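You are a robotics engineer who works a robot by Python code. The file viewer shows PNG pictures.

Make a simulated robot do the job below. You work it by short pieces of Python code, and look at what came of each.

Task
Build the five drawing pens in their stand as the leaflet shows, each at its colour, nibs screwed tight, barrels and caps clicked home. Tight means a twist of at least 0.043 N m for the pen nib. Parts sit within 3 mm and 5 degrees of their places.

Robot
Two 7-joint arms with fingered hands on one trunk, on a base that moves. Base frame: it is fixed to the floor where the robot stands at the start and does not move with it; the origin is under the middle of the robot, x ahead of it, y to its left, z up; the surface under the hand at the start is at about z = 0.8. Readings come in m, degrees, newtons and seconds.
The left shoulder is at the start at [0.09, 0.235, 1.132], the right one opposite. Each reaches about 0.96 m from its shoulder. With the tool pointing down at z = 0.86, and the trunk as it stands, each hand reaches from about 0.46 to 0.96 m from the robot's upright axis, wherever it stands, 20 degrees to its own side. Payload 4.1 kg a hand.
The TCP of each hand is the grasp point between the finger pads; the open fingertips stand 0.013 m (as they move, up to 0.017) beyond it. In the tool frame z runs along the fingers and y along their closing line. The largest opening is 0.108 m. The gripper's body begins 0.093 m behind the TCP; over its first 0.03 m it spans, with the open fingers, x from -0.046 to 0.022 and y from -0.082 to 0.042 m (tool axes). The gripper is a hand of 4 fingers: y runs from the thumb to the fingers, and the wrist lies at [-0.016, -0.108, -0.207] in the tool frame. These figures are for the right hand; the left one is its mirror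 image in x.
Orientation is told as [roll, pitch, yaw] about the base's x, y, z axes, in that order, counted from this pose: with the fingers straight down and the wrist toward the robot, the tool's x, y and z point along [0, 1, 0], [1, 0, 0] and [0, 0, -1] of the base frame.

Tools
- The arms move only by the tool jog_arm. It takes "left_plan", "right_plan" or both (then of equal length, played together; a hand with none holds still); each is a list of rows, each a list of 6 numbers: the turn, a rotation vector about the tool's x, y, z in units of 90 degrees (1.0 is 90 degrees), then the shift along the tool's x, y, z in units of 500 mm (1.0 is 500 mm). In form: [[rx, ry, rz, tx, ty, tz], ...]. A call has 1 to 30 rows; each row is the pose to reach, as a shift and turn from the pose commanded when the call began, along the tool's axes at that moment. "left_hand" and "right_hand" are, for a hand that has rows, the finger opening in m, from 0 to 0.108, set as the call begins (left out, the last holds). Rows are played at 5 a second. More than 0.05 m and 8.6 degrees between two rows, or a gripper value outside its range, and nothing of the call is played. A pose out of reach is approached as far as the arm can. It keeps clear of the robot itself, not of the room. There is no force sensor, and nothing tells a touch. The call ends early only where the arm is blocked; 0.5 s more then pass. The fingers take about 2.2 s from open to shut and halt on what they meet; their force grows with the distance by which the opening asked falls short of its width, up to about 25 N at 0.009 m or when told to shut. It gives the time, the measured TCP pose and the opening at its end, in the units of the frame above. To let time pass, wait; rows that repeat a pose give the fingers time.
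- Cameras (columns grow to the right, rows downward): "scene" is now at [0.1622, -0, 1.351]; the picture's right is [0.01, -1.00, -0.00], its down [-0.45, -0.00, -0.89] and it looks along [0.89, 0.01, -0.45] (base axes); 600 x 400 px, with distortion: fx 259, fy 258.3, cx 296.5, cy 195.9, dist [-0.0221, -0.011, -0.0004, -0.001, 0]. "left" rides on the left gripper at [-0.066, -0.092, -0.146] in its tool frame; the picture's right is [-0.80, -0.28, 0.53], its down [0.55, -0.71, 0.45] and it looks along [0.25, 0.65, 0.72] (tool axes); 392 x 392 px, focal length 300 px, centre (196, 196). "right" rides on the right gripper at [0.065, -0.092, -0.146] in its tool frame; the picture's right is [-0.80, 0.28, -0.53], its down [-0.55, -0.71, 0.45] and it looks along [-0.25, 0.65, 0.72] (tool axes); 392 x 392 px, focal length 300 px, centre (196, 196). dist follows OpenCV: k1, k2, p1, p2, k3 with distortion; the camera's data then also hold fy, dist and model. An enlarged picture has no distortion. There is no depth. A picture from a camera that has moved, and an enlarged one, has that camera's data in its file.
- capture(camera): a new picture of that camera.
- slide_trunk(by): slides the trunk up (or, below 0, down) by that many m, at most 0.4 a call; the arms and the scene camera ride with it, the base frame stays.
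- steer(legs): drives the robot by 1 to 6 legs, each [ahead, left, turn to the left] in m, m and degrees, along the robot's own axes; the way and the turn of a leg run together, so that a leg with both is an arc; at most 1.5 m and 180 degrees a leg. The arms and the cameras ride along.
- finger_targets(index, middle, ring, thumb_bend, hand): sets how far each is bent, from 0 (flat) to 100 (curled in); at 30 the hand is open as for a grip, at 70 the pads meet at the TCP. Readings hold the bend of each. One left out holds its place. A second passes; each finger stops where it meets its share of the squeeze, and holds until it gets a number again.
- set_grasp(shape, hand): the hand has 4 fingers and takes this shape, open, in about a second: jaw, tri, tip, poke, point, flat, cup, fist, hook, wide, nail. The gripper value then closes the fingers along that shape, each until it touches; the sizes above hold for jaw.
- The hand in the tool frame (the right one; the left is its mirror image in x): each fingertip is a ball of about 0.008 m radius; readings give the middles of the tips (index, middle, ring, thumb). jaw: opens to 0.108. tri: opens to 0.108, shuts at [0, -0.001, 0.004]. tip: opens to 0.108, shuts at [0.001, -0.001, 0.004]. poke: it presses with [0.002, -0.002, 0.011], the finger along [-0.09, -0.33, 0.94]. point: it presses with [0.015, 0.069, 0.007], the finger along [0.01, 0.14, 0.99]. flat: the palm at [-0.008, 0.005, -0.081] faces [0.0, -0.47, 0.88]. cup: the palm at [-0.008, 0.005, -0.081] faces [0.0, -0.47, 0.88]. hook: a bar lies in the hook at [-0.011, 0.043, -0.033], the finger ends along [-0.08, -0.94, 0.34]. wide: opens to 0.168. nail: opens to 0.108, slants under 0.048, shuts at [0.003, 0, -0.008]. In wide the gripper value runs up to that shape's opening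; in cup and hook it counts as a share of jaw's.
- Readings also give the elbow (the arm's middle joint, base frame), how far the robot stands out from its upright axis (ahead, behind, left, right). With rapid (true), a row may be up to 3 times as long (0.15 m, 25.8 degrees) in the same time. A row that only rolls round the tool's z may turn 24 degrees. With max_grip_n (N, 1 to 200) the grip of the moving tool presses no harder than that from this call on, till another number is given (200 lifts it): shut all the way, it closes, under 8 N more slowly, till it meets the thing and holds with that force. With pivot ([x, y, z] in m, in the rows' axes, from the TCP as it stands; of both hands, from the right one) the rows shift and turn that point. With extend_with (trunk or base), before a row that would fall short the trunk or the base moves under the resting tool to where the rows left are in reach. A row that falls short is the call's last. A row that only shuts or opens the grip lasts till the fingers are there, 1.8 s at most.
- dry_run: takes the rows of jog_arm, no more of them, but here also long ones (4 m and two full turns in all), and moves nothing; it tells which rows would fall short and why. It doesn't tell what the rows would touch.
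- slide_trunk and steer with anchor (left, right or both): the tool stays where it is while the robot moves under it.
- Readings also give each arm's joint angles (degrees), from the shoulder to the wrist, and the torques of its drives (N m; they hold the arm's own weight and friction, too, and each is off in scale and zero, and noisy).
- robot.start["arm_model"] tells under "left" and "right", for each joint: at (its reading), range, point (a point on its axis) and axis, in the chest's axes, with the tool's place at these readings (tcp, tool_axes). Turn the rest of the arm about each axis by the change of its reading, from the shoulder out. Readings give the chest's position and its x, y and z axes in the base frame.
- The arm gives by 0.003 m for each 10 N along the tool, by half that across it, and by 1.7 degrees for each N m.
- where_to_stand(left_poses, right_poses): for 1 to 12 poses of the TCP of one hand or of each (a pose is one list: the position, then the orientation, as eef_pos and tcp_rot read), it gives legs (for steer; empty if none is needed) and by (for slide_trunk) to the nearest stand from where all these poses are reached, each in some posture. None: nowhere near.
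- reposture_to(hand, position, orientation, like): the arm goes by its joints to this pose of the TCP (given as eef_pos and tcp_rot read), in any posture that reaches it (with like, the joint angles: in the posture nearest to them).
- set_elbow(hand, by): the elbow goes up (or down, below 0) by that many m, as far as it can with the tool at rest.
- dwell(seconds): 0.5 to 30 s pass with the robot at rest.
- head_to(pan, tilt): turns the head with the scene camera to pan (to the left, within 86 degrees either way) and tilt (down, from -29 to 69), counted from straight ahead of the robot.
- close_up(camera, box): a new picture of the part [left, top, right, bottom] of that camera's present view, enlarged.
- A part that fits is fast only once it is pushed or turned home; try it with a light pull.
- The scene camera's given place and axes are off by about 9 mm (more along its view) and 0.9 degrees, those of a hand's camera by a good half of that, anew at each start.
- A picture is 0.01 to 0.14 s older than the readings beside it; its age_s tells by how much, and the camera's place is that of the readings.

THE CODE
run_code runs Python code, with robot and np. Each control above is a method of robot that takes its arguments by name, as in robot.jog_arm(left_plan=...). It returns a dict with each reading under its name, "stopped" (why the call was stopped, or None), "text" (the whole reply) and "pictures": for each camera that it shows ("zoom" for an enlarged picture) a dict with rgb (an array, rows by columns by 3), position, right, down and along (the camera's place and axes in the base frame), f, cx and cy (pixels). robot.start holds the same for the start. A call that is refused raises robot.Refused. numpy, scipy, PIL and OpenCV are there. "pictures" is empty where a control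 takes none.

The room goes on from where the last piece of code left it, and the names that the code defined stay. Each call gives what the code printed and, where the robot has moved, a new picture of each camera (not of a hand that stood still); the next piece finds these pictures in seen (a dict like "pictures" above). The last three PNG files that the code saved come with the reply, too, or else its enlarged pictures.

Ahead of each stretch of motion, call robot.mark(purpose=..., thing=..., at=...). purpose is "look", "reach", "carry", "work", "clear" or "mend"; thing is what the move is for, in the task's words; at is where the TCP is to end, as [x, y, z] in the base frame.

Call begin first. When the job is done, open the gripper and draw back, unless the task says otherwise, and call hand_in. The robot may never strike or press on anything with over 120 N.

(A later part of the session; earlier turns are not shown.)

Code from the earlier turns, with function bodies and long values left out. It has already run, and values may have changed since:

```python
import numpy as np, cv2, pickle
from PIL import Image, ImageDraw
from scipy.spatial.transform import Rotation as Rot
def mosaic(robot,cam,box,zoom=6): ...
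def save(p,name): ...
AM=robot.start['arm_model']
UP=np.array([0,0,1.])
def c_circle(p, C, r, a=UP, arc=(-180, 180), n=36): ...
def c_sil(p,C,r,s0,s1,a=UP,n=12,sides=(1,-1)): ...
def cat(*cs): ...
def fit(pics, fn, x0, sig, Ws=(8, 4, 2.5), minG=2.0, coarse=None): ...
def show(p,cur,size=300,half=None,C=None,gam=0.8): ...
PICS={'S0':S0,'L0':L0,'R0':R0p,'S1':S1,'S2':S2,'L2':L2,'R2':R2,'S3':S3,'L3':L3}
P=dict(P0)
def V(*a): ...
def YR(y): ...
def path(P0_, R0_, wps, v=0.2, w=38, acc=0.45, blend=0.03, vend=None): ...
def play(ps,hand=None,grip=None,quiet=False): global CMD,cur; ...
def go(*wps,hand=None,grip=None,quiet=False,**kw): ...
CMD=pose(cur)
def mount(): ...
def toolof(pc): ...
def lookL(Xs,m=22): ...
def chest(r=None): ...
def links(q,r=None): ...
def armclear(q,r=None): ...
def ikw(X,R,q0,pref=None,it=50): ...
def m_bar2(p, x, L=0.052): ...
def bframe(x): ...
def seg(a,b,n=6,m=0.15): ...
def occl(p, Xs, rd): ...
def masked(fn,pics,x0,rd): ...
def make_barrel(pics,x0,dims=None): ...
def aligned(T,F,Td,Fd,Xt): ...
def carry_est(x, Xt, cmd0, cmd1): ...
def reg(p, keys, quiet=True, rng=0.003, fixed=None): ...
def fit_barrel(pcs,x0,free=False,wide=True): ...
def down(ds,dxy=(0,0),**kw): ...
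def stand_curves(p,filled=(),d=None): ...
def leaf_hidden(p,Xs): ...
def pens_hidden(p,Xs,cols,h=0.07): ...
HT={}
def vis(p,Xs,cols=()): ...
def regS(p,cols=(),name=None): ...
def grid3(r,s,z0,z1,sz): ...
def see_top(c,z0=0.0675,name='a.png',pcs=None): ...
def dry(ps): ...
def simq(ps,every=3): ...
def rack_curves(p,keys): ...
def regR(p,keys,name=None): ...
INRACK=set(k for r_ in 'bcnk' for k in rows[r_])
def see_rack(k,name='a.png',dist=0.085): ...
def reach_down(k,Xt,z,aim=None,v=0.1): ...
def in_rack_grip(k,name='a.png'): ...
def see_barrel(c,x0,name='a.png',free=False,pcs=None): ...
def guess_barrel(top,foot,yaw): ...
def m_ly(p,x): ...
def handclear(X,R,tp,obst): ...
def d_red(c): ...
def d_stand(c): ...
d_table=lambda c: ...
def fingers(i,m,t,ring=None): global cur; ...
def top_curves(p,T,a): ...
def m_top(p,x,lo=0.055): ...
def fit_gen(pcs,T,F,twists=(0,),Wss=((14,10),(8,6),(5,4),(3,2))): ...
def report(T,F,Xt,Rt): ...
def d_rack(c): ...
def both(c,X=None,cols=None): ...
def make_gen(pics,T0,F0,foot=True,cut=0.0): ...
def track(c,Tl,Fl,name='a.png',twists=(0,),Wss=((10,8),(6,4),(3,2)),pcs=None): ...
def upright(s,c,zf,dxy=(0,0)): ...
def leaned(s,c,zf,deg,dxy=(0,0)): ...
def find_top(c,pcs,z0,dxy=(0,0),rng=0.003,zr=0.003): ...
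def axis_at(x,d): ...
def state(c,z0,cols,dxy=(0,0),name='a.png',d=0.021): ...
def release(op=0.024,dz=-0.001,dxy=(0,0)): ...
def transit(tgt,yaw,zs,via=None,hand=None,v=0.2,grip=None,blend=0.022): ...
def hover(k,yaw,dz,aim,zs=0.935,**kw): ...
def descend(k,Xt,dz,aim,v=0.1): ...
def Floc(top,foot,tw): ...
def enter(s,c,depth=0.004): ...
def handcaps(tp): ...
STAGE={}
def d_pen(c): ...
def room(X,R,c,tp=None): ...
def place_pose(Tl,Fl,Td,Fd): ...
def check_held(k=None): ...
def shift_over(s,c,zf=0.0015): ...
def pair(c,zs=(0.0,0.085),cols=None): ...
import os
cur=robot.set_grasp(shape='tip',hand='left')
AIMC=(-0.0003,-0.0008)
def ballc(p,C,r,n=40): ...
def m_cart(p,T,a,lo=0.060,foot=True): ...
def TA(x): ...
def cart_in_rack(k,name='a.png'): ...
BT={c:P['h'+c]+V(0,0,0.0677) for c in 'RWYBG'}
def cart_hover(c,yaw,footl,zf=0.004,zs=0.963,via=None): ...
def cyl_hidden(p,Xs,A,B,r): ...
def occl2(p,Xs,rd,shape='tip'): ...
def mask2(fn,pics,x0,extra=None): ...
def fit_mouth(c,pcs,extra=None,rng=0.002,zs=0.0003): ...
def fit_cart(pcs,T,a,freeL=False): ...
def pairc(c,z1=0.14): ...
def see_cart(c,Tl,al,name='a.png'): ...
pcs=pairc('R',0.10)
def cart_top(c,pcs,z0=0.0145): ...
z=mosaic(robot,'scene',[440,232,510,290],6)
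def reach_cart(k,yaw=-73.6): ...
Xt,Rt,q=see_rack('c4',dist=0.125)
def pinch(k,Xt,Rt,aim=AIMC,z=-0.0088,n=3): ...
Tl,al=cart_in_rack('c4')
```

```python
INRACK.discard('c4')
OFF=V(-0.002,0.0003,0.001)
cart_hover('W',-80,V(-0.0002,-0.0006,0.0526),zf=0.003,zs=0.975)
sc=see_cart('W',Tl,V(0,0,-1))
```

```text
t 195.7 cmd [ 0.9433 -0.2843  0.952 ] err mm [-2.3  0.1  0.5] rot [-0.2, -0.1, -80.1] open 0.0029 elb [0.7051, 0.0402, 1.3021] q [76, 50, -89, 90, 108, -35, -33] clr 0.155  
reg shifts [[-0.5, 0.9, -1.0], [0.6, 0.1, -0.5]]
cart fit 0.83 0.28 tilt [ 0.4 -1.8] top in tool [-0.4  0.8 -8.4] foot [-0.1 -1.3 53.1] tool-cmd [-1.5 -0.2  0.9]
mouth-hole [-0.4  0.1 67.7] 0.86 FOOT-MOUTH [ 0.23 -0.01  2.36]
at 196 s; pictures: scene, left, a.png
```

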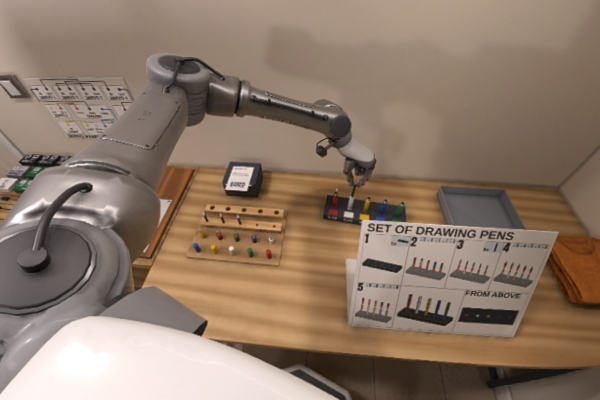

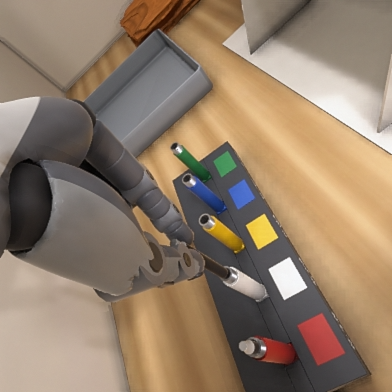

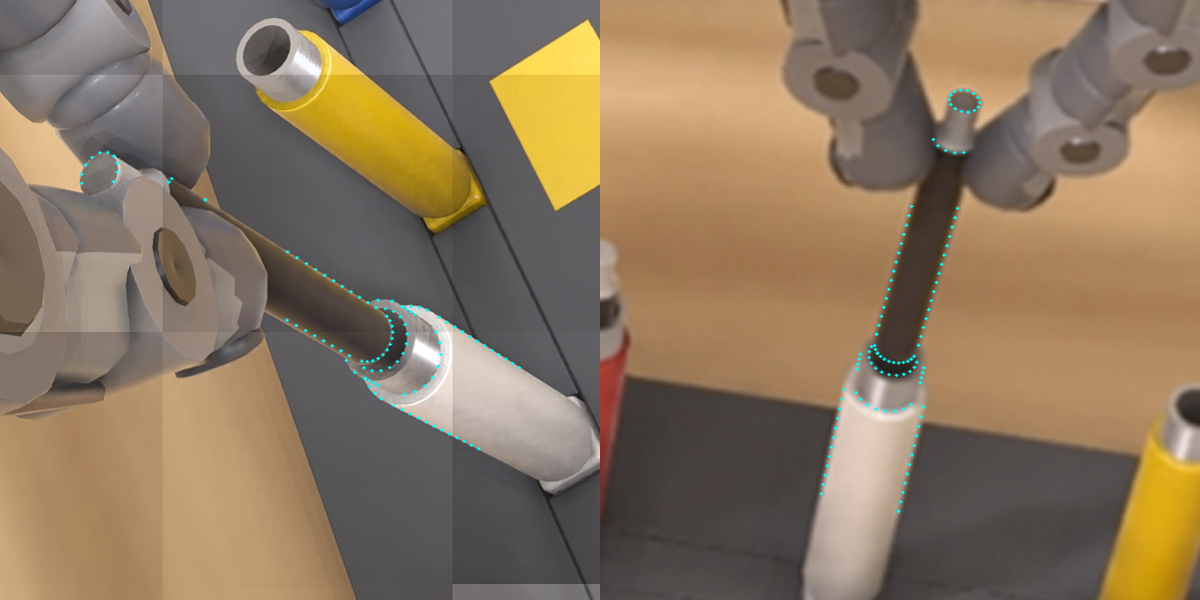

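```python
down([1.2,2.5,3.8,5.2,7],dxy=(-0.0002,0))
sc2=see_cart('W',sc['Tl'],sc['al'])
```

```text
t 197.2 cmd [ 0.9431 -0.2843  0.945 ] err mm [-3.2  1.4  0.5] rot [-0.3, -0.1, -80.1] open 0.0013 elb [0.7057, 0.0437, 1.2946] q [75, 50, -89, 90, 108, -35, -33] clr 0.154  
reg shifts [[-0.5, 1.1, -1.4], [0.7, 0.2, -0.5]]
cart fit 0.79 0.5 tilt [-1.8 -0.1] top in tool [-1.1  0.1 -9.1] foot [ 1.1  0.2 52.4] tool-cmd [-2.1  0.2  1.6]
mouth-hole [-0.6  0.2 67.9] 0.85 FOOT-MOUTH [ 0.94 -0.89 -3.45]
at 197 s; pictures: scene, left, a.png
```

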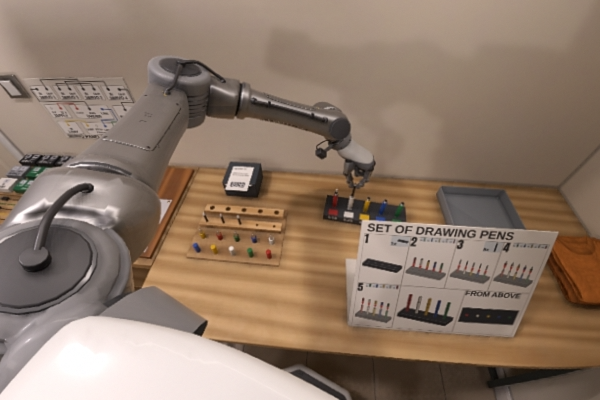

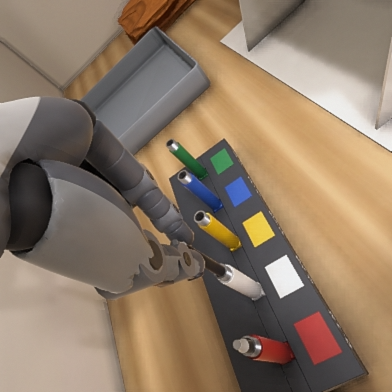

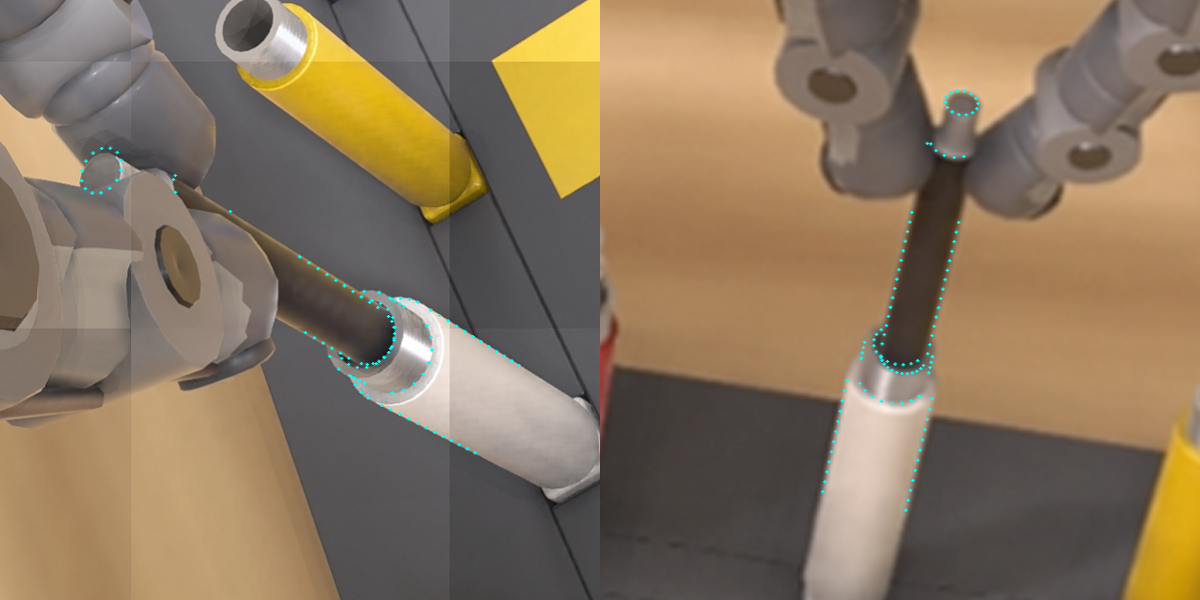

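```python
def cart_finish(c,sc,dz=0.036):
    X,R=CMD;g=sc['T']-sc['a']*0.012-sc['foot']
    go((X+V(-g[0]*0.8,-g[1]*0.8,-dz),R),v=0.06)
    robot.mark(purpose='clear',thing='cartridge',at=[float(v) for v in CMD[0]+V(0,0,0.03)])
    play([CMD]*2,hand=0.019,quiet=True)
    pcs=pairc(c,0.10);x,cv=cart_top(c,pcs)
    save(np.hstack([show(p,c_,400,half=0.025) for p,c_ in zip(pcs,cv)]),'b.png')
    STAGE[c]='c';HT[c]=0.08
    assert abs(x[2]-P['h'+c][2]-0.0812)<0.002
cart_finish('W',sc)
Xt,Rt,q=reach_cart('c3')
```

```text
t 198.5 cmd [ 0.9428 -0.283   0.909 ] err mm [-0.8  0.9 -1.1] rot [-0.3, -0.1, -80.1] open 0.0013 elb [0.7065, 0.0342, 1.2717] q [73, 48, -90, 87, 109, -33, -36] clr 0.154  
reg shifts [[0.2, 0.5, -1.8], [0.6, 0.1, -0.5]]
W cartridge top - hole [-0.5 -0.3 81.7] 0.8
t 204.1 cmd [0.752  0.0294 0.8954] err mm [-0.9 -0.1 -0.1] rot [-0.3, 0.1, -73.6] open 0.0172 elb [0.5037, 0.2296, 1.3433] q [53, 90, -88, 112, 126, -28, -68] clr 0.341  
regR 328 0.69 0.74 shift [ 0.1  1.3 -0.1] turn [0.08 0.18 0.03]
c3 in tool [-0.8 -2.5 24.3] tool-cmd [-0.9 -1.2  0.3] rpy [ -0.14   0.04 -73.66] tips [[-0.5, 16.9, 4.6], [1.4, -18.0, 4.4]]
at 204 s; pictures: scene, left, b.png, a.png
```

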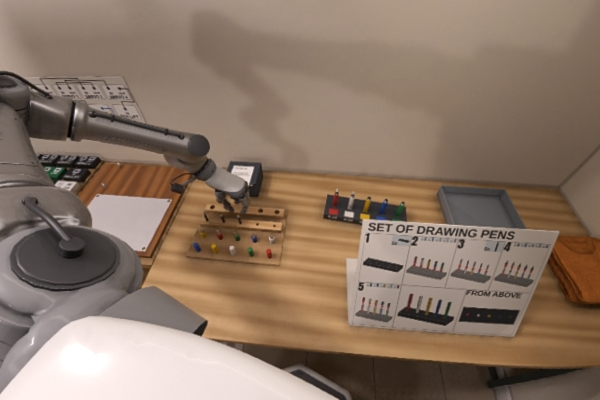

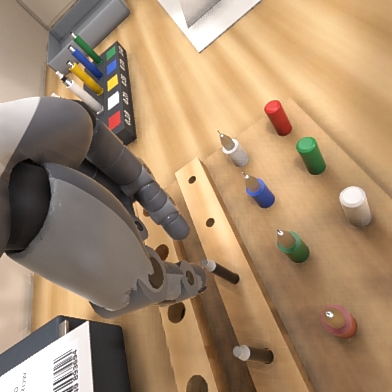

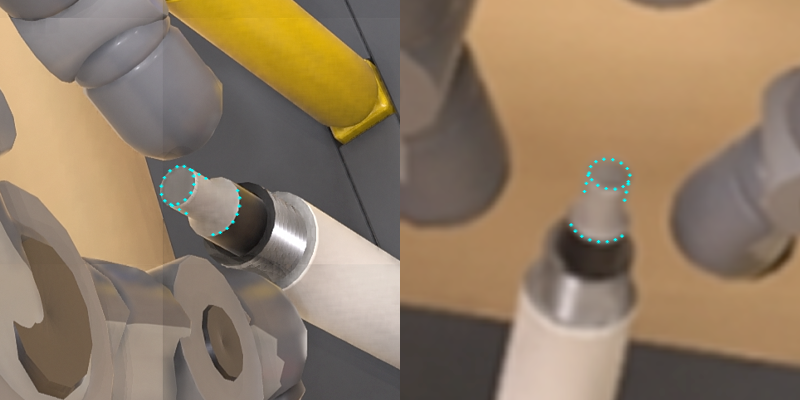

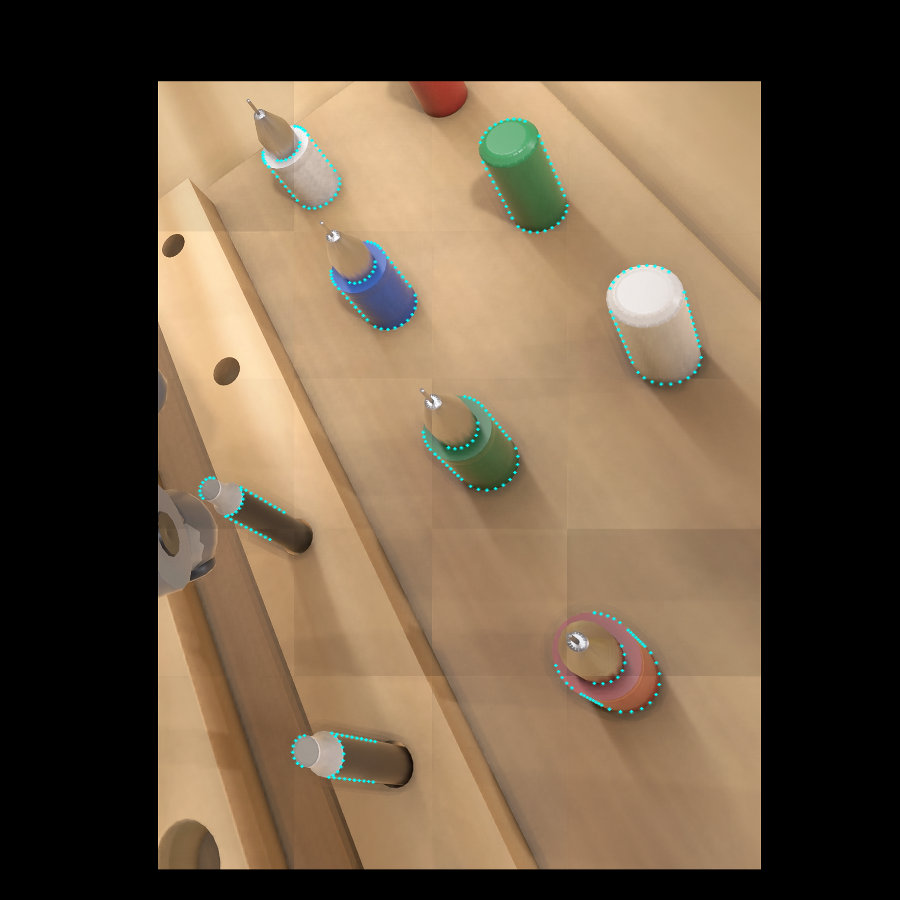

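```python
print(AM['left']['range'])
def take_cart(k,Xt):
    descend(k,Xt,-0.009,AIMC)
    Xt,Rt,q=see_rack(k,dist=0.125,name='c.png')
    pinch(k,Xt,Rt)
    Tl,al=cart_in_rack(k,name='c.png')
    assert abs(Tl[0]+0.0005)<0.0018 and abs(Tl[1]+0.0007)<0.003
    INRACK.discard(k);return Tl
Tl=take_cart('c3',Xt)
cart_hover('Y',-80,V(-0.0002,-0.0015+0.3*(Tl[1]+0.0005),Tl[2]+0.0618),zf=0.003,zs=0.975)
sc=see_cart('Y',Tl,V(0,0,-1))
```

```text
[[-66.0, 170.0], [-23.0, 147.0], [-147.0, 147.0], [2.0, 144.0], [-164.0, 164.0], [-115.0, 115.0], [-172.0, 172.0]]
t 205.4 cmd [0.7509 0.0309 0.8621] err mm [-3.2  2.3  1.2] rot [-0.3, 0.1, -73.6] open 0.0172 elb [0.5126, 0.2299, 1.3223] q [50, 87, -87, 108, 126, -26, -71] clr 0.351  
regR 329 0.61 0.89 shift [-0.6  2.1  0.3] turn [-0.03  0.26  0.12]
c3 in tool [ 0.6 -0.1 -8.3] tool-cmd [-2.  -0.8  1. ] rpy [ -0.05   0.04 -73.66] tips [[-0.5, 16.9, 4.6], [1.4, -18.0, 4.4]]
t 206.8 cmd [0.7517 0.0306 0.8617] err mm [-3.4  1.  -0.7] rot [-0.3, 0.1, -73.6] open 0.0045 elb [0.5144, 0.2271, 1.3226] q [50, 87, -87, 108, 126, -26, -71] clr 0.35  
held? tips [[-0.9, 8.9, 4.0], [9.2, -4.3, -56.7], [-0.7, -10.9, 2.4]] open 0.0045
regR 292 0.62 0.89 shift [-0.7  1.5 -1.2] turn [-0.05  0.26  0.03]
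moved [ 0.6 -0.2 -0.5] tilt [-0.52 -2.97] 0.79 top in tool [ 0.9 -0.6 -9.5]
t 211.6 cmd [ 0.9519 -0.3366  0.9512] err mm [-1.   0.7 -0.1] rot [-0.3, 0.1, -80.0] open 0.0051 elb [0.7173, 0.0077, 1.2875] q [76, 44, -87, 86, 104, -37, -28] clr 0.131  
reg shifts [[0.8, 1.0, -1.0], [0.7, 0.1, -0.7]]
cart fit 0.86 0.25 tilt [ 2.2 -3.6] top in tool [  1.3   0.6 -10.3] foot [-0.2 -3.4 51. ] tool-cmd [-1.5 -0.2  0.8]
mouth-hole [-0.8 -0.1 67.3] 0.92 FOOT-MOUTH [0.06 1.44 4.04]
at 212 s; pictures: scene, left, c.png, a.png
```

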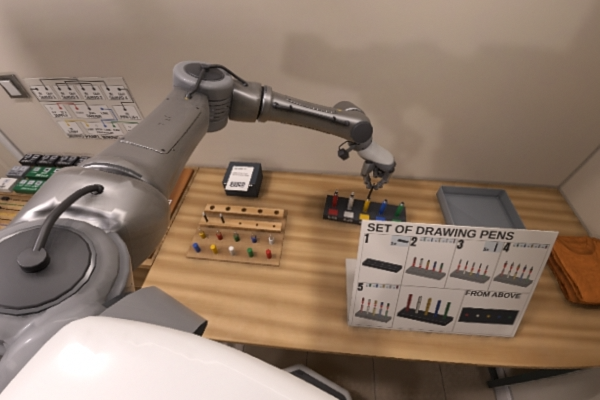

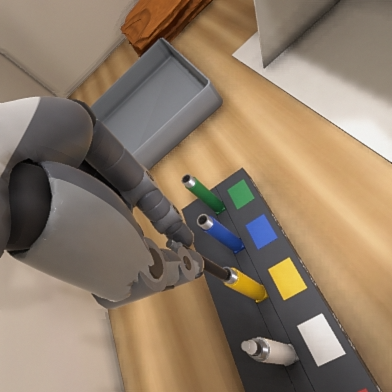

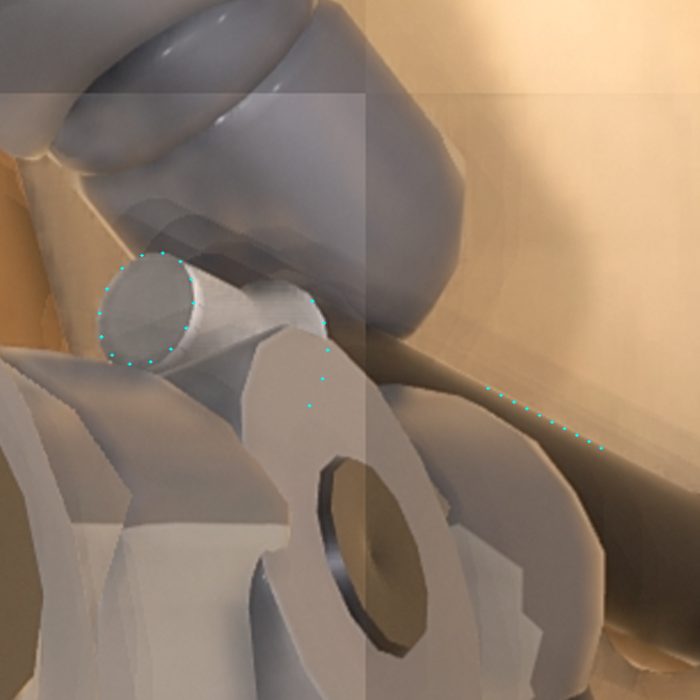

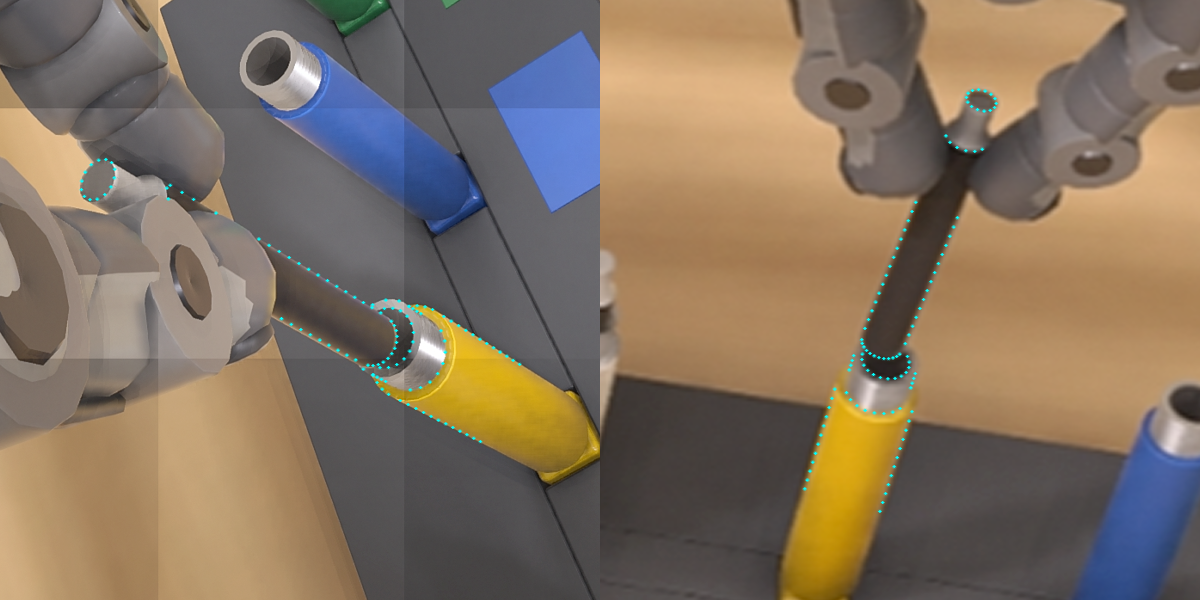

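```python
def rot_to(a,b=UP):
    v=np.cross(a,b);n=np.linalg.norm(v)
    return np.eye(3) if n<1e-9 else Rot.from_rotvec(v/n*np.arcsin(n)).as_matrix()
def cart_correct(c,sc,zf=0.0017,k=0.9):
    Rc=rot_to(sc['a']) if np.degrees(np.arccos(sc['a'][2]))>2.5 else np.eye(3)
    e=sc['e'];ft=sc['foot']-V(e[0]*k,e[1]*k,e[2]-zf)
    X=ft+Rc@(sc['Xt']-sc['foot'])-(sc['Xt']-CMD[0]);R=Rc@CMD[1]
    ps=path(CMD[0],CMD[1],[(X,R)],v=0.03,w=12)
    play(ps+[ps[-1]]*max(1,3-len(ps)))
    return see_cart(c,sc['Tl'],sc['al'])
sc=cart_correct('Y',sc)
```

```text
t 212.6 cmd [ 0.9499 -0.3347  0.949 ] err mm [-0.8  1.4 -0.3] rot [1.5, -3.8, -80.3] open 0.0032 elb [0.7141, 0.0216, 1.2802] q [74, 46, -86, 89, 102, -32, -29] clr 0.129  
reg shifts [[0.0, 0.3, -1.0], [0.8, 0.1, -0.7]]
cart fit 0.94 0.24 tilt [-1.2  4.2] top in tool [ 1.4 -0.8 -9.8] foot [ 0.3 -0.2 51.7] tool-cmd [-1.5  0.6  0.8]
mouth-hole [-0.7 -0.1 67.1] 0.84 FOOT-MOUTH [ 1.04 -2.22  1.36]
at 213 s; pictures: scene, left, a.png
```

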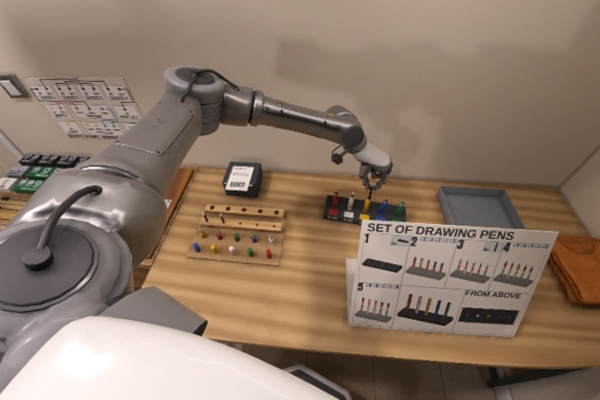

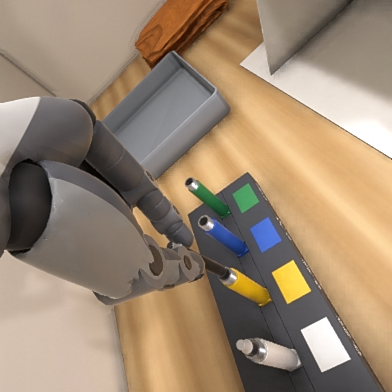

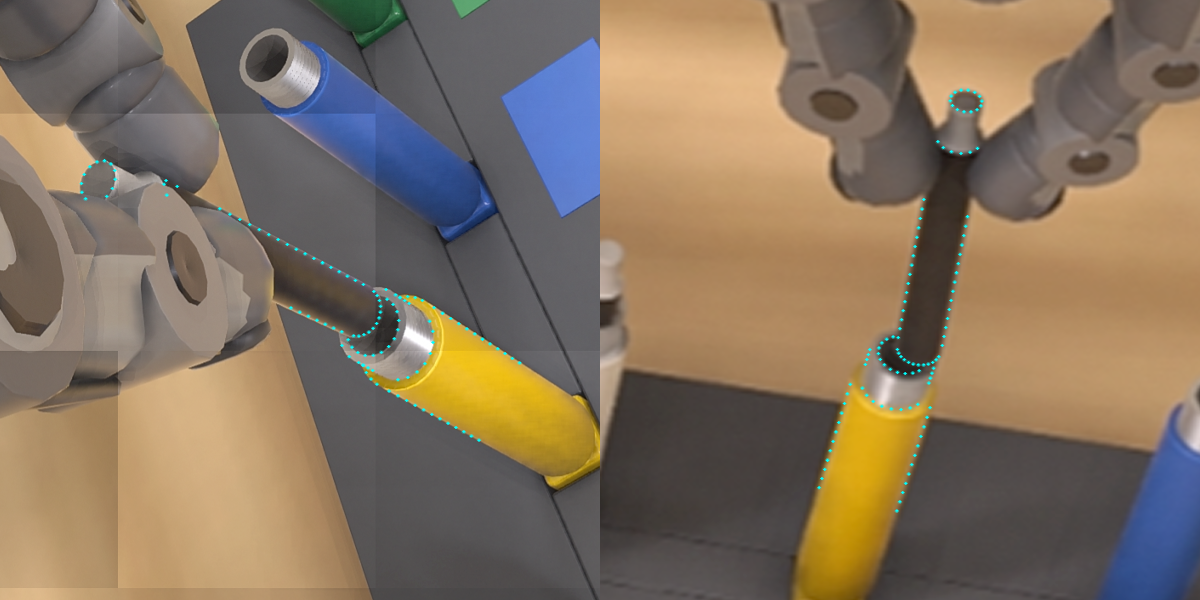

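```python
def cart_correct(c,sc,zf=0.0013,k=0.9,R=None):
    R=CMD[1] if R is None else R;Rc=R@CMD[1].T
    e=sc['e'];ft=sc['foot']-V(e[0]*k,e[1]*k,e[2]-zf)
    X=ft+Rc@(sc['Xt']-sc['foot'])-(sc['Xt']-CMD[0])
    ps=path(CMD[0],CMD[1],[(X,R)],v=0.03,w=12)
    play(ps+[ps[-1]]*max(1,3-len(ps)))
    print(np.round(np.array(cur['left_fingertips'])[[0,3]]*1000,1).tolist(),cur['left_bend'])
    return see_cart(c,sc['Tl'],sc['al'])
sc=cart_correct('Y',sc,R=YR(-80),k=0.7)
```

```text
t 213.7 cmd [ 0.9512 -0.3363  0.9491] err mm [-2.9  0.5  0.9] rot [-0.1, -0.2, -80.0] open 0.0032 elb [0.7211, 0.0056, 1.2904] q [76, 44, -87, 87, 104, -36, -28] clr 0.129  
[[-0.7, 9.0, 4.4], [-1.2, -11.7, 2.6]] [68.0, 97.0, 99.0, 69.0]
reg shifts [[0.3, 0.6, -0.9], [0.8, 0.2, -0.6]]
cart fit 0.85 0.3 tilt [1.4 1. ] top in tool [ 1.4 -0.9 -9.9] foot [-0.1 -0.3 51.6] tool-cmd [-2.5 -0.1  1.7]
mouth-hole [-0.8 -0.1 67.2] 0.87 FOOT-MOUTH [-1.01 -1.6   2.35]
at 214 s; pictures: scene, left, a.png
```

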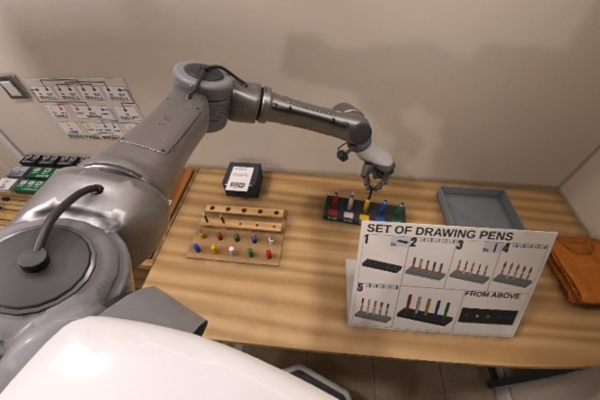

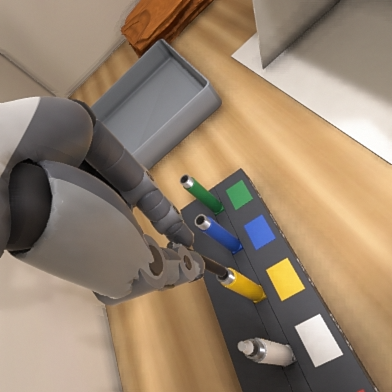

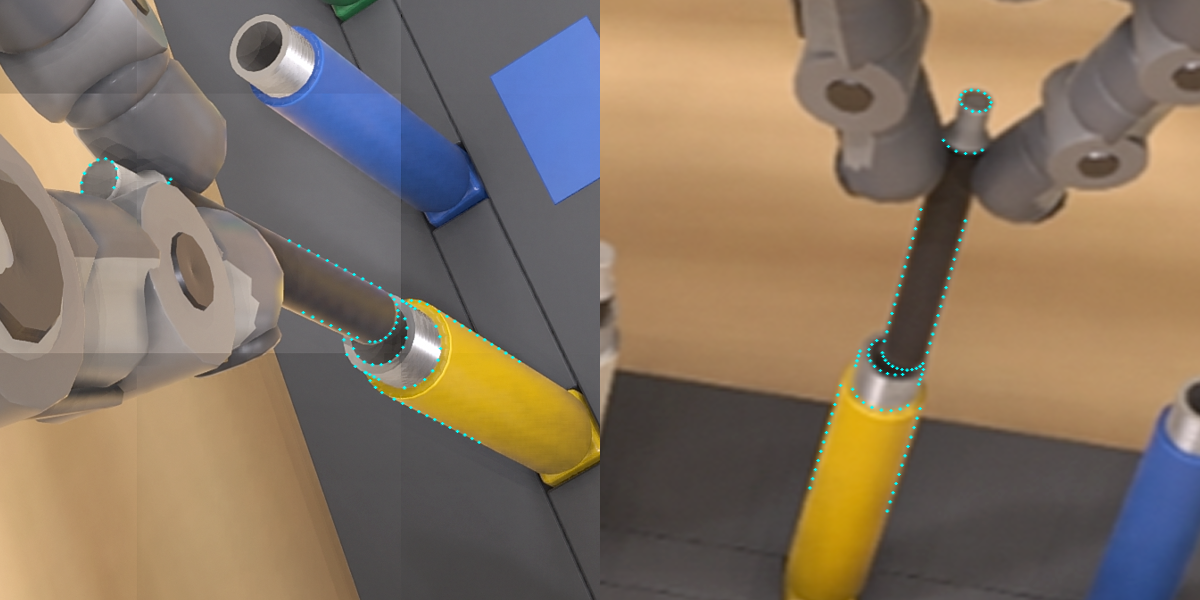

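```python
sc=cart_correct('Y',sc,k=0.85)
```

```text
t 214.3 cmd [ 0.952 -0.335  0.948] err mm [-1.5  0.6  2.5] rot [-0.1, -0.2, -80.0] open 0.0032 elb [0.721, 0.0051, 1.2875] q [76, 44, -87, 86, 104, -36, -28] clr 0.131  
[[-0.7, 9.0, 4.4], [-1.2, -11.7, 2.6]] [68.0, 97.0, 99.0, 69.0]
reg shifts [[0.9, 0.6, -0.4], [0.8, 0.1, -0.6]]
cart fit 0.86 0.28 tilt [1.3 0.9] top in tool [ 1.4 -0.9 -9.9] foot [-0.  -0.3 51.6] tool-cmd [-2.  -0.1  1.7]
mouth-hole [-0.9 -0.1 67.2] 0.9 FOOT-MOUTH [ 0.46 -0.18  1.3 ]
at 214 s; pictures: scene, a.png
```

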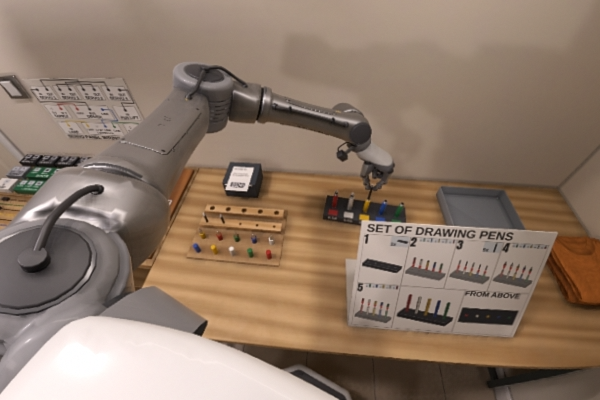

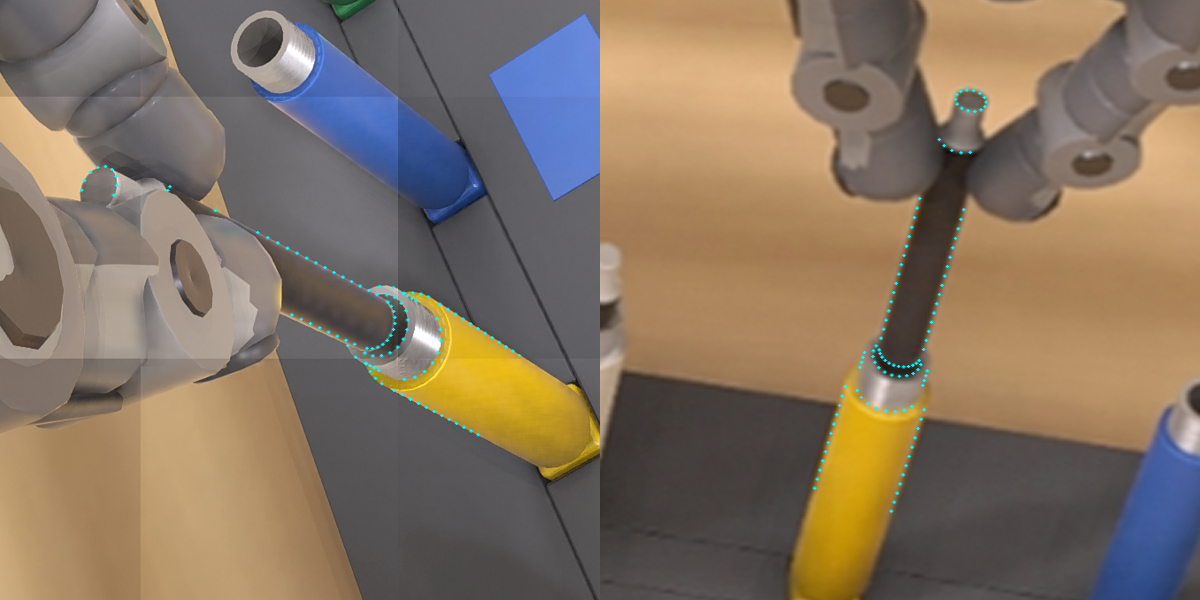

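```python
def cart_enter(c,sc):
    e=sc['e'];h=e[2]*1000
    down([h*0.5,h+0.4,h+1.6,h+3,h+4.6],dxy=(-0.6*e[0],-0.6*e[1]))
    s2=see_cart(c,sc['Tl'],sc['al'])
    print('slid up in pinch mm',round((sc['Tl'][2]-s2['Tl'][2])*1000,1));return s2
sc2=cart_enter('Y',sc)
```

```text
t 215.6 cmd [ 0.9518 -0.3349  0.9421] err mm [-1.   2.4  0.8] rot [-0.2, -0.3, -80.2] open 0.0032 elb [0.7204, 0.0038, 1.2826] q [75, 43, -87, 86, 104, -36, -29] clr 0.132  
reg shifts [[0.7, 1.1, -0.6], [0.8, 0.2, -0.6]]
cart fit 0.75 0.26 tilt [2.7 1.1] top in tool [ 1.8 -0.7 -9.6] foot [-1.  -0.2 51.9] tool-cmd [-1.4  0.6  1. ]
mouth-hole [-0.8 -0.2 67.1] 0.88 FOOT-MOUTH [-0.26  0.38 -5.55]
slid up in pinch mm -0.4
at 216 s; pictures: scene, left, a.png
```

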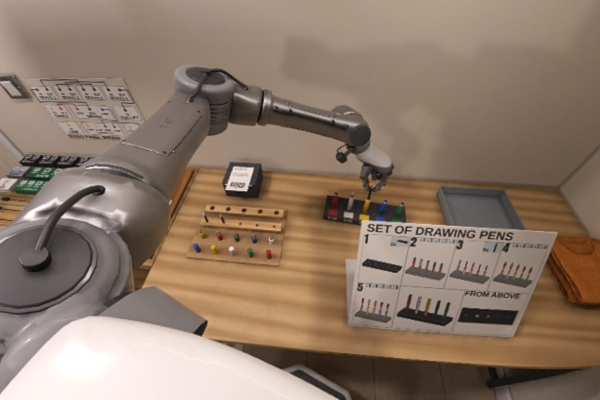

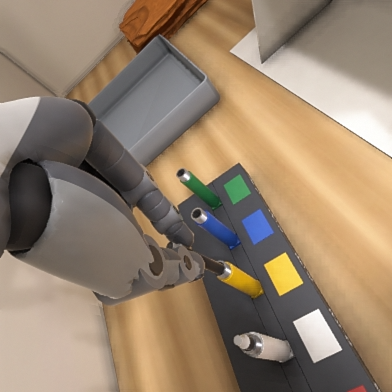

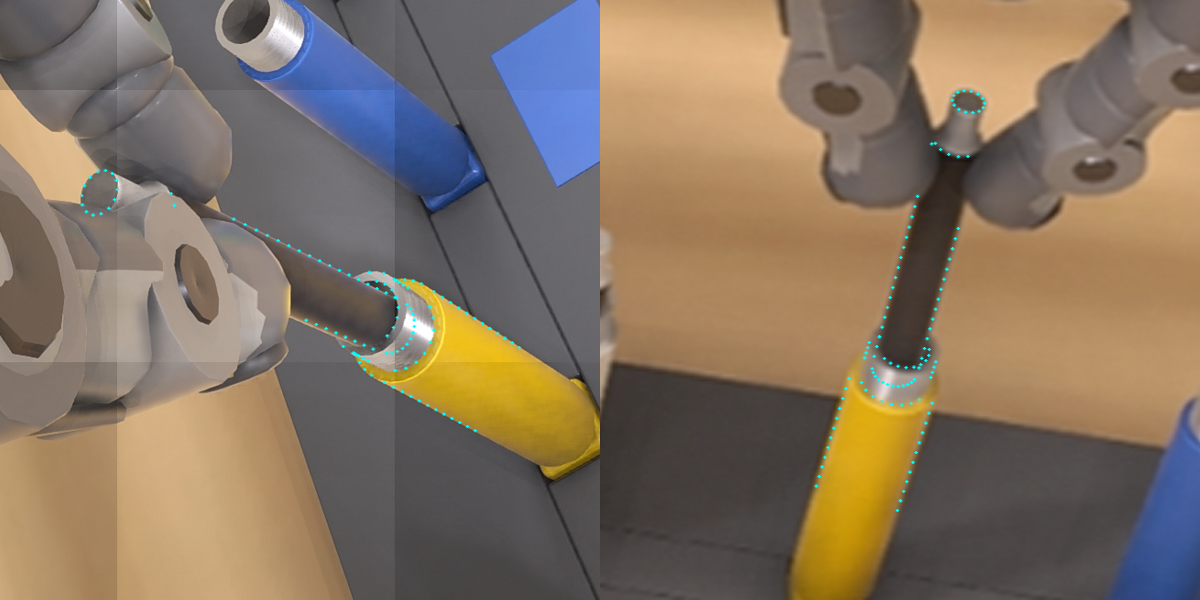

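```python
cart_finish('Y',sc2,0.034)
Xt,Rt,q=reach_cart('c2',-62)
```

```text
t 216.9 cmd [ 0.9499 -0.3357  0.9081] err mm [-1.2  0.9 -1. ] rot [-0.2, -0.3, -80.2] open 0.0046 elb [0.7199, -0.0031, 1.2585] q [72, 41, -87, 83, 103, -35, -31] clr 0.127  
reg shifts [[0.4, -0.7, -1.8], [0.8, 0.2, -0.6]]
Y cartridge top - hole [-0.9  0.6 81.1] 0.84
t 223.0 cmd [0.7362 0.0832 0.8955] err mm [-0.4 -0.4  0.8] rot [-0.3, -0.1, -62.2] open 0.0186 elb [0.4718, 0.2433, 1.357] q [48, 96, -85, 110, 132, -24, -69] clr 0.394  
regR 328 0.67 0.68 shift [0.4 1.  0.2] turn [0.21 0.35 0.09]
c2 in tool [ 0.  -3.1 24.9] tool-cmd [-1.3 -1.7  0.9] rpy [ -0.06  -0.43 -62.31] tips [[-0.1, 16.6, 5.1], [0.9, -17.8, 3.0]]
at 223 s; pictures: scene, left, b.png, a.png
```

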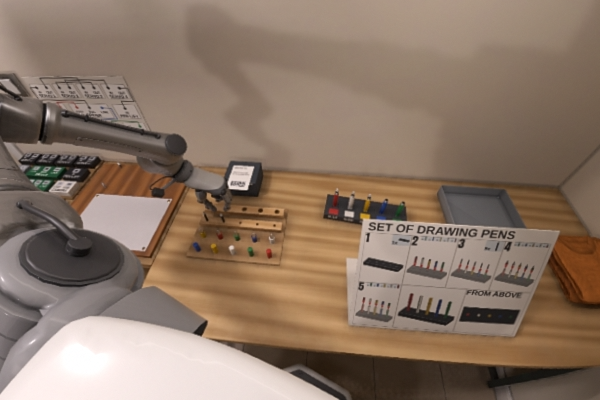

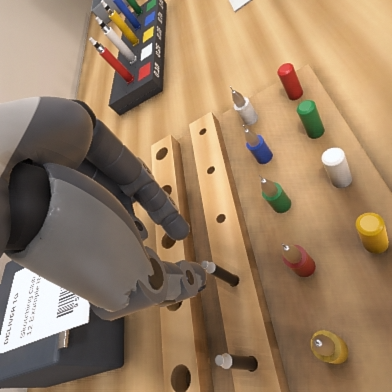

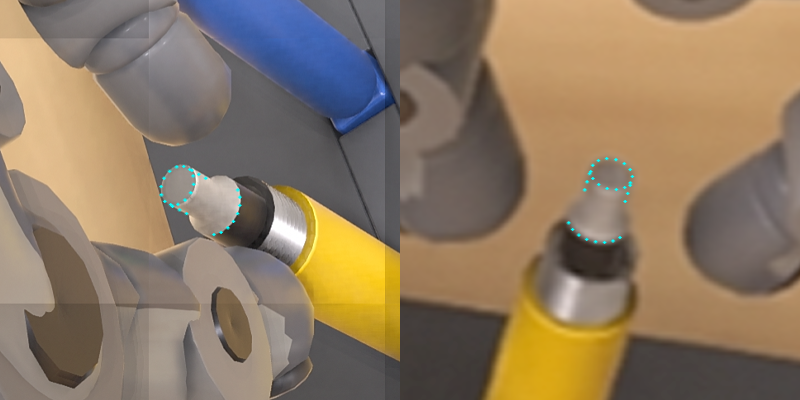

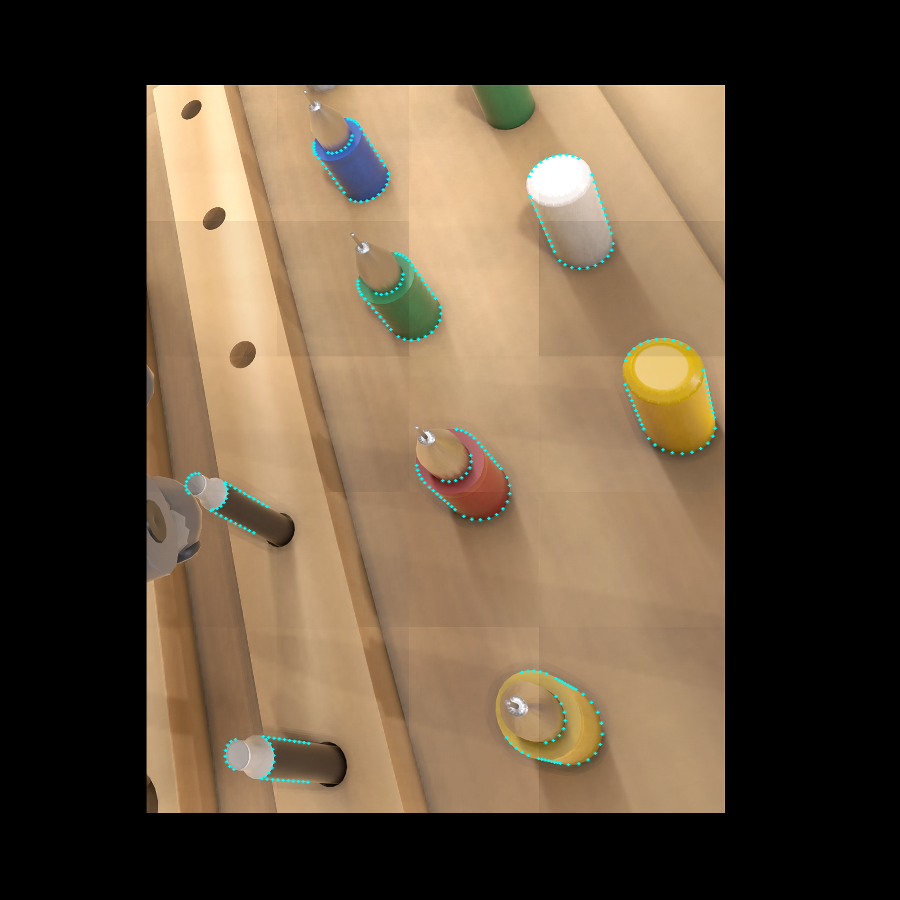

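```python
OFFR=V(-0.0018,-0.001,0.0008)
def offr(Xt): return CMD[0]+0.7*OFFR+0.3*(Xt-CMD[0])
Tl=take_cart('c2',offr(Xt))
OFF=V(-0.0017,0.0,0.001)
cart_hover('B',-80,V(-0.0002,-0.0015,Tl[2]+0.0618),zf=0.003,zs=0.975)
sc=see_cart('B',Tl,V(0,0,-1))
```

```text
t 224.2 cmd [0.7359 0.0848 0.8616] err mm [-2.8  2.6  0.6] rot [-0.3, -0.1, -62.2] open 0.0186 elb [0.4816, 0.2386, 1.337] q [45, 92, -85, 106, 136, -23, -75] clr 0.404  
regR 328 0.67 0.69 shift [-1.3  2.5  0.1] turn [0.15 0.36 0.09]
c2 in tool [-0.8  0.3 -8.8] tool-cmd [-1.7 -0.1  1.1] rpy [ -0.09  -0.44 -62.3 ] tips [[-0.1, 16.6, 5.1], [0.9, -17.8, 3.0]]
t 225.7 cmd [0.7359 0.0839 0.8616] err mm [-1.4 -0.5 -0.7] rot [-0.3, -0.1, -62.2] open 0.0047 elb [0.4829, 0.2396, 1.332] q [45, 92, -85, 107, 135, -22, -74] clr 0.4  
held? tips [[-0.6, 7.1, 4.2], [8.8, -3.7, -55.9], [-0.4, -11.7, 3.3]] open 0.0047
regR 292 0.68 0.69 shift [ 0.3  0.7 -0.7] turn [0.19 0.29 0.11]
moved [-1.3 -2.7 -2.7] tilt [-1.38 -2.98] 0.84 top in tool [ -1.3  -4.  -11.9]
Traceback (most recent call last):
  File "code140", line 3, in <module>
    Tl=take_cart('c2',offr(Xt))
  File "code134", line 7, in take_cart
    assert abs(Tl[0]+0.0005)<0.0018 and abs(Tl[1]+0.0007)<0.003
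           ^^^^^^^^^^^^^^^^^^^^^^^^^^^^^^^^^^^^^^^^^^^^^^^^^^^^
AssertionError
at 226 s; pictures: scene, left, c.png
```

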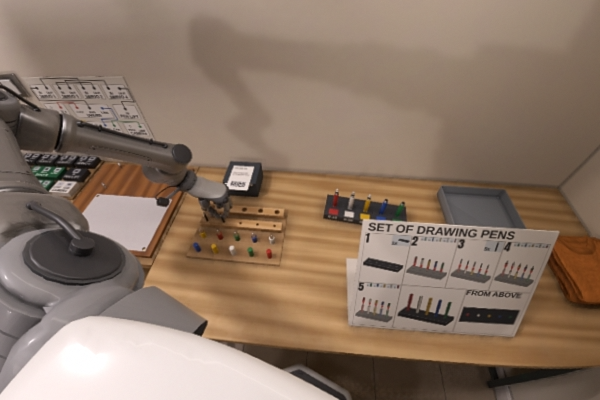

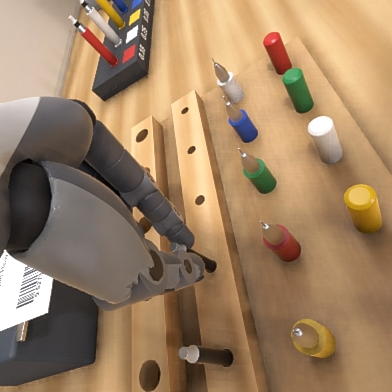

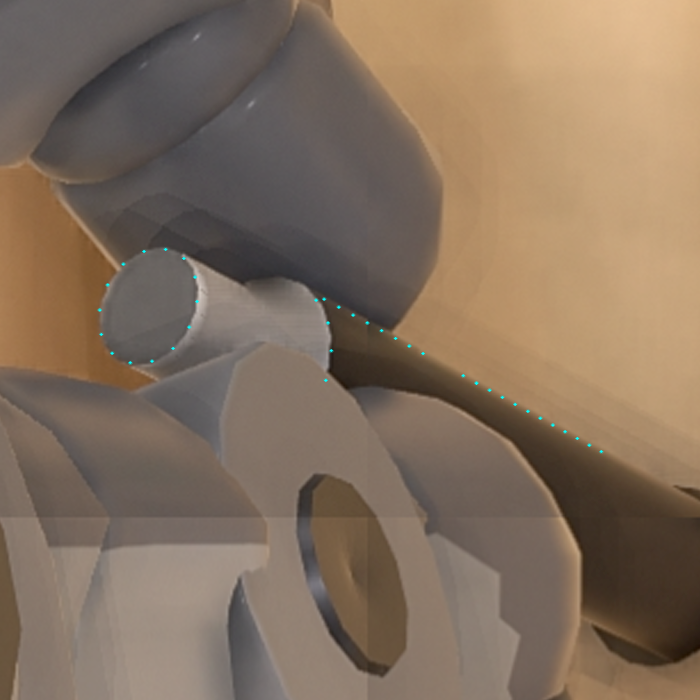

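```python
_cir=cart_in_rack
def cart_in_rack(k,name='a.png'):
    Tl,al=_cir(k,name);cam=V(-0.066,-0.092,-0.146)
    zt=-(CMD[0][2]+0.0008-P[k][2])*-1
    Tl=cam+(Tl-cam)*(zt-cam[2])/(Tl[2]-cam[2]);print('top at known height',np.round(Tl*1000,1));return Tl,al
INRACK.discard('c2');Tl=V(0,-0.002,-0.0092)
OFF=V(-0.0017,0.0,0.001)
cart_hover('B',-80,V(-0.0002,-0.0015,Tl[2]+0.0618),zf=0.003,zs=0.975)
sc=see_cart('B',Tl,V(0,0,-1))
```

```text
t 230.7 cmd [ 0.9616 -0.3881  0.9515] err mm [-2.5 -0.6  0.8] rot [-0.1, 0.0, -80.0] open 0.0032 elb [0.7307, -0.0371, 1.2701] q [75, 37, -83, 81, 99, -39, -24] clr 0.12  
reg shifts [[0.4, 0.6, -0.8], [0.9, 0.2, -0.5]]
cart fit 0.92 0.16 tilt [ 0.8 -1.5] top in tool [ 0.3 -1.2 -8.6] foot [-0.2 -2.9 52.9] tool-cmd [-2.2 -1.   1.7]
mouth-hole [ 0.3 -0.7 67.1] 0.87 FOOT-MOUTH [-0.66  0.25  3.51]
at 231 s; pictures: scene, left, a.png
```

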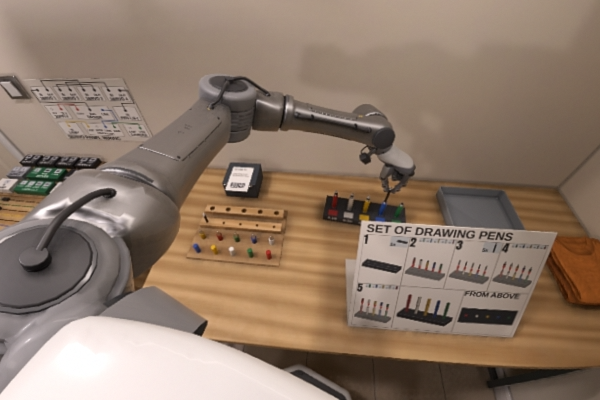

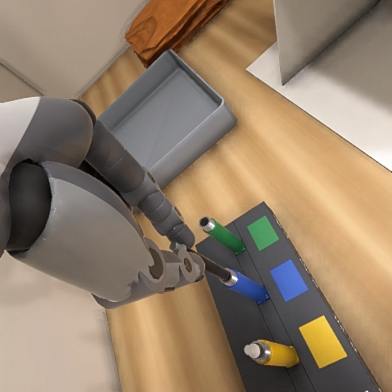

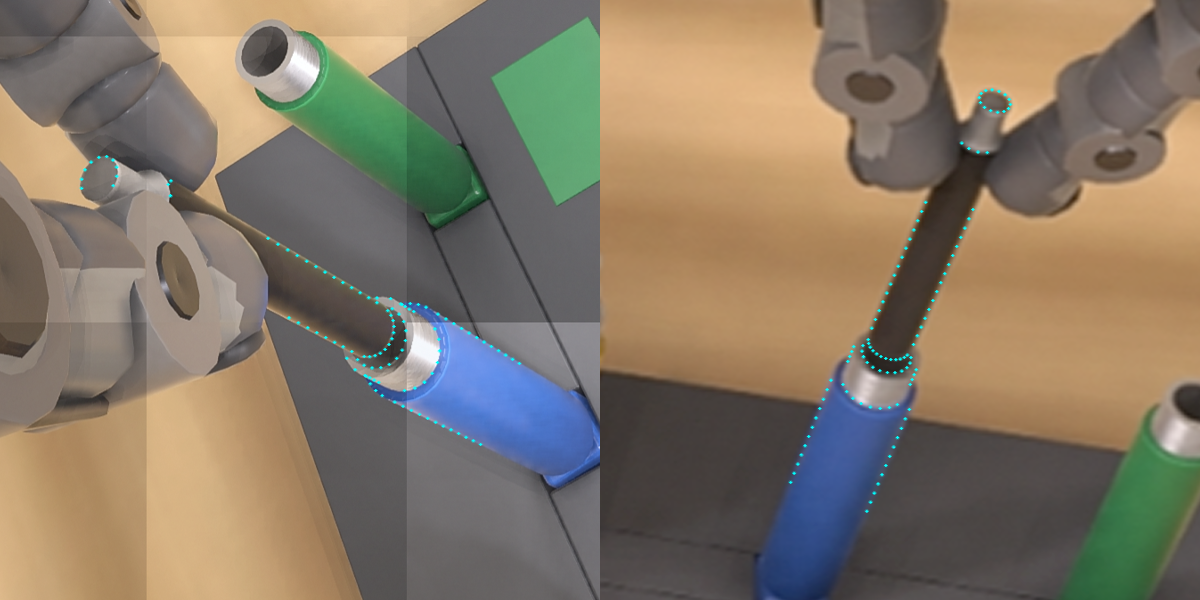

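```python
sc=cart_correct('B',sc,k=0.7)
if np.hypot(*sc['e'][:2])<0.00055 and sc['inl']>0.7: sc2=cart_enter('B',sc)
```

```text
t 231.4 cmd [ 0.9621 -0.3883  0.9493] err mm [-2.1  0.1  0.1] rot [-0.1, 0.0, -80.0] open 0.0032 elb [0.7312, -0.0384, 1.2694] q [75, 36, -83, 81, 99, -39, -24] clr 0.121  
[[-1.8, 7.9, 4.7], [-0.4, -11.7, 3.3]] [68.0, 97.0, 98.0, 68.0]
reg shifts [[0.0, 0.4, -1.1], [0.7, 0.2, -0.5]]
cart fit 0.85 0.24 tilt [ 0.8 -1.3] top in tool [-0.1 -1.4 -9.2] foot [-0.6 -3.  52.3] tool-cmd [-2.2 -0.5  1.7]
mouth-hole [ 0.2 -0.8 67.2] 0.87 FOOT-MOUTH [-0.55  0.65  1.75]
at 231 s; pictures: scene, a.png
```

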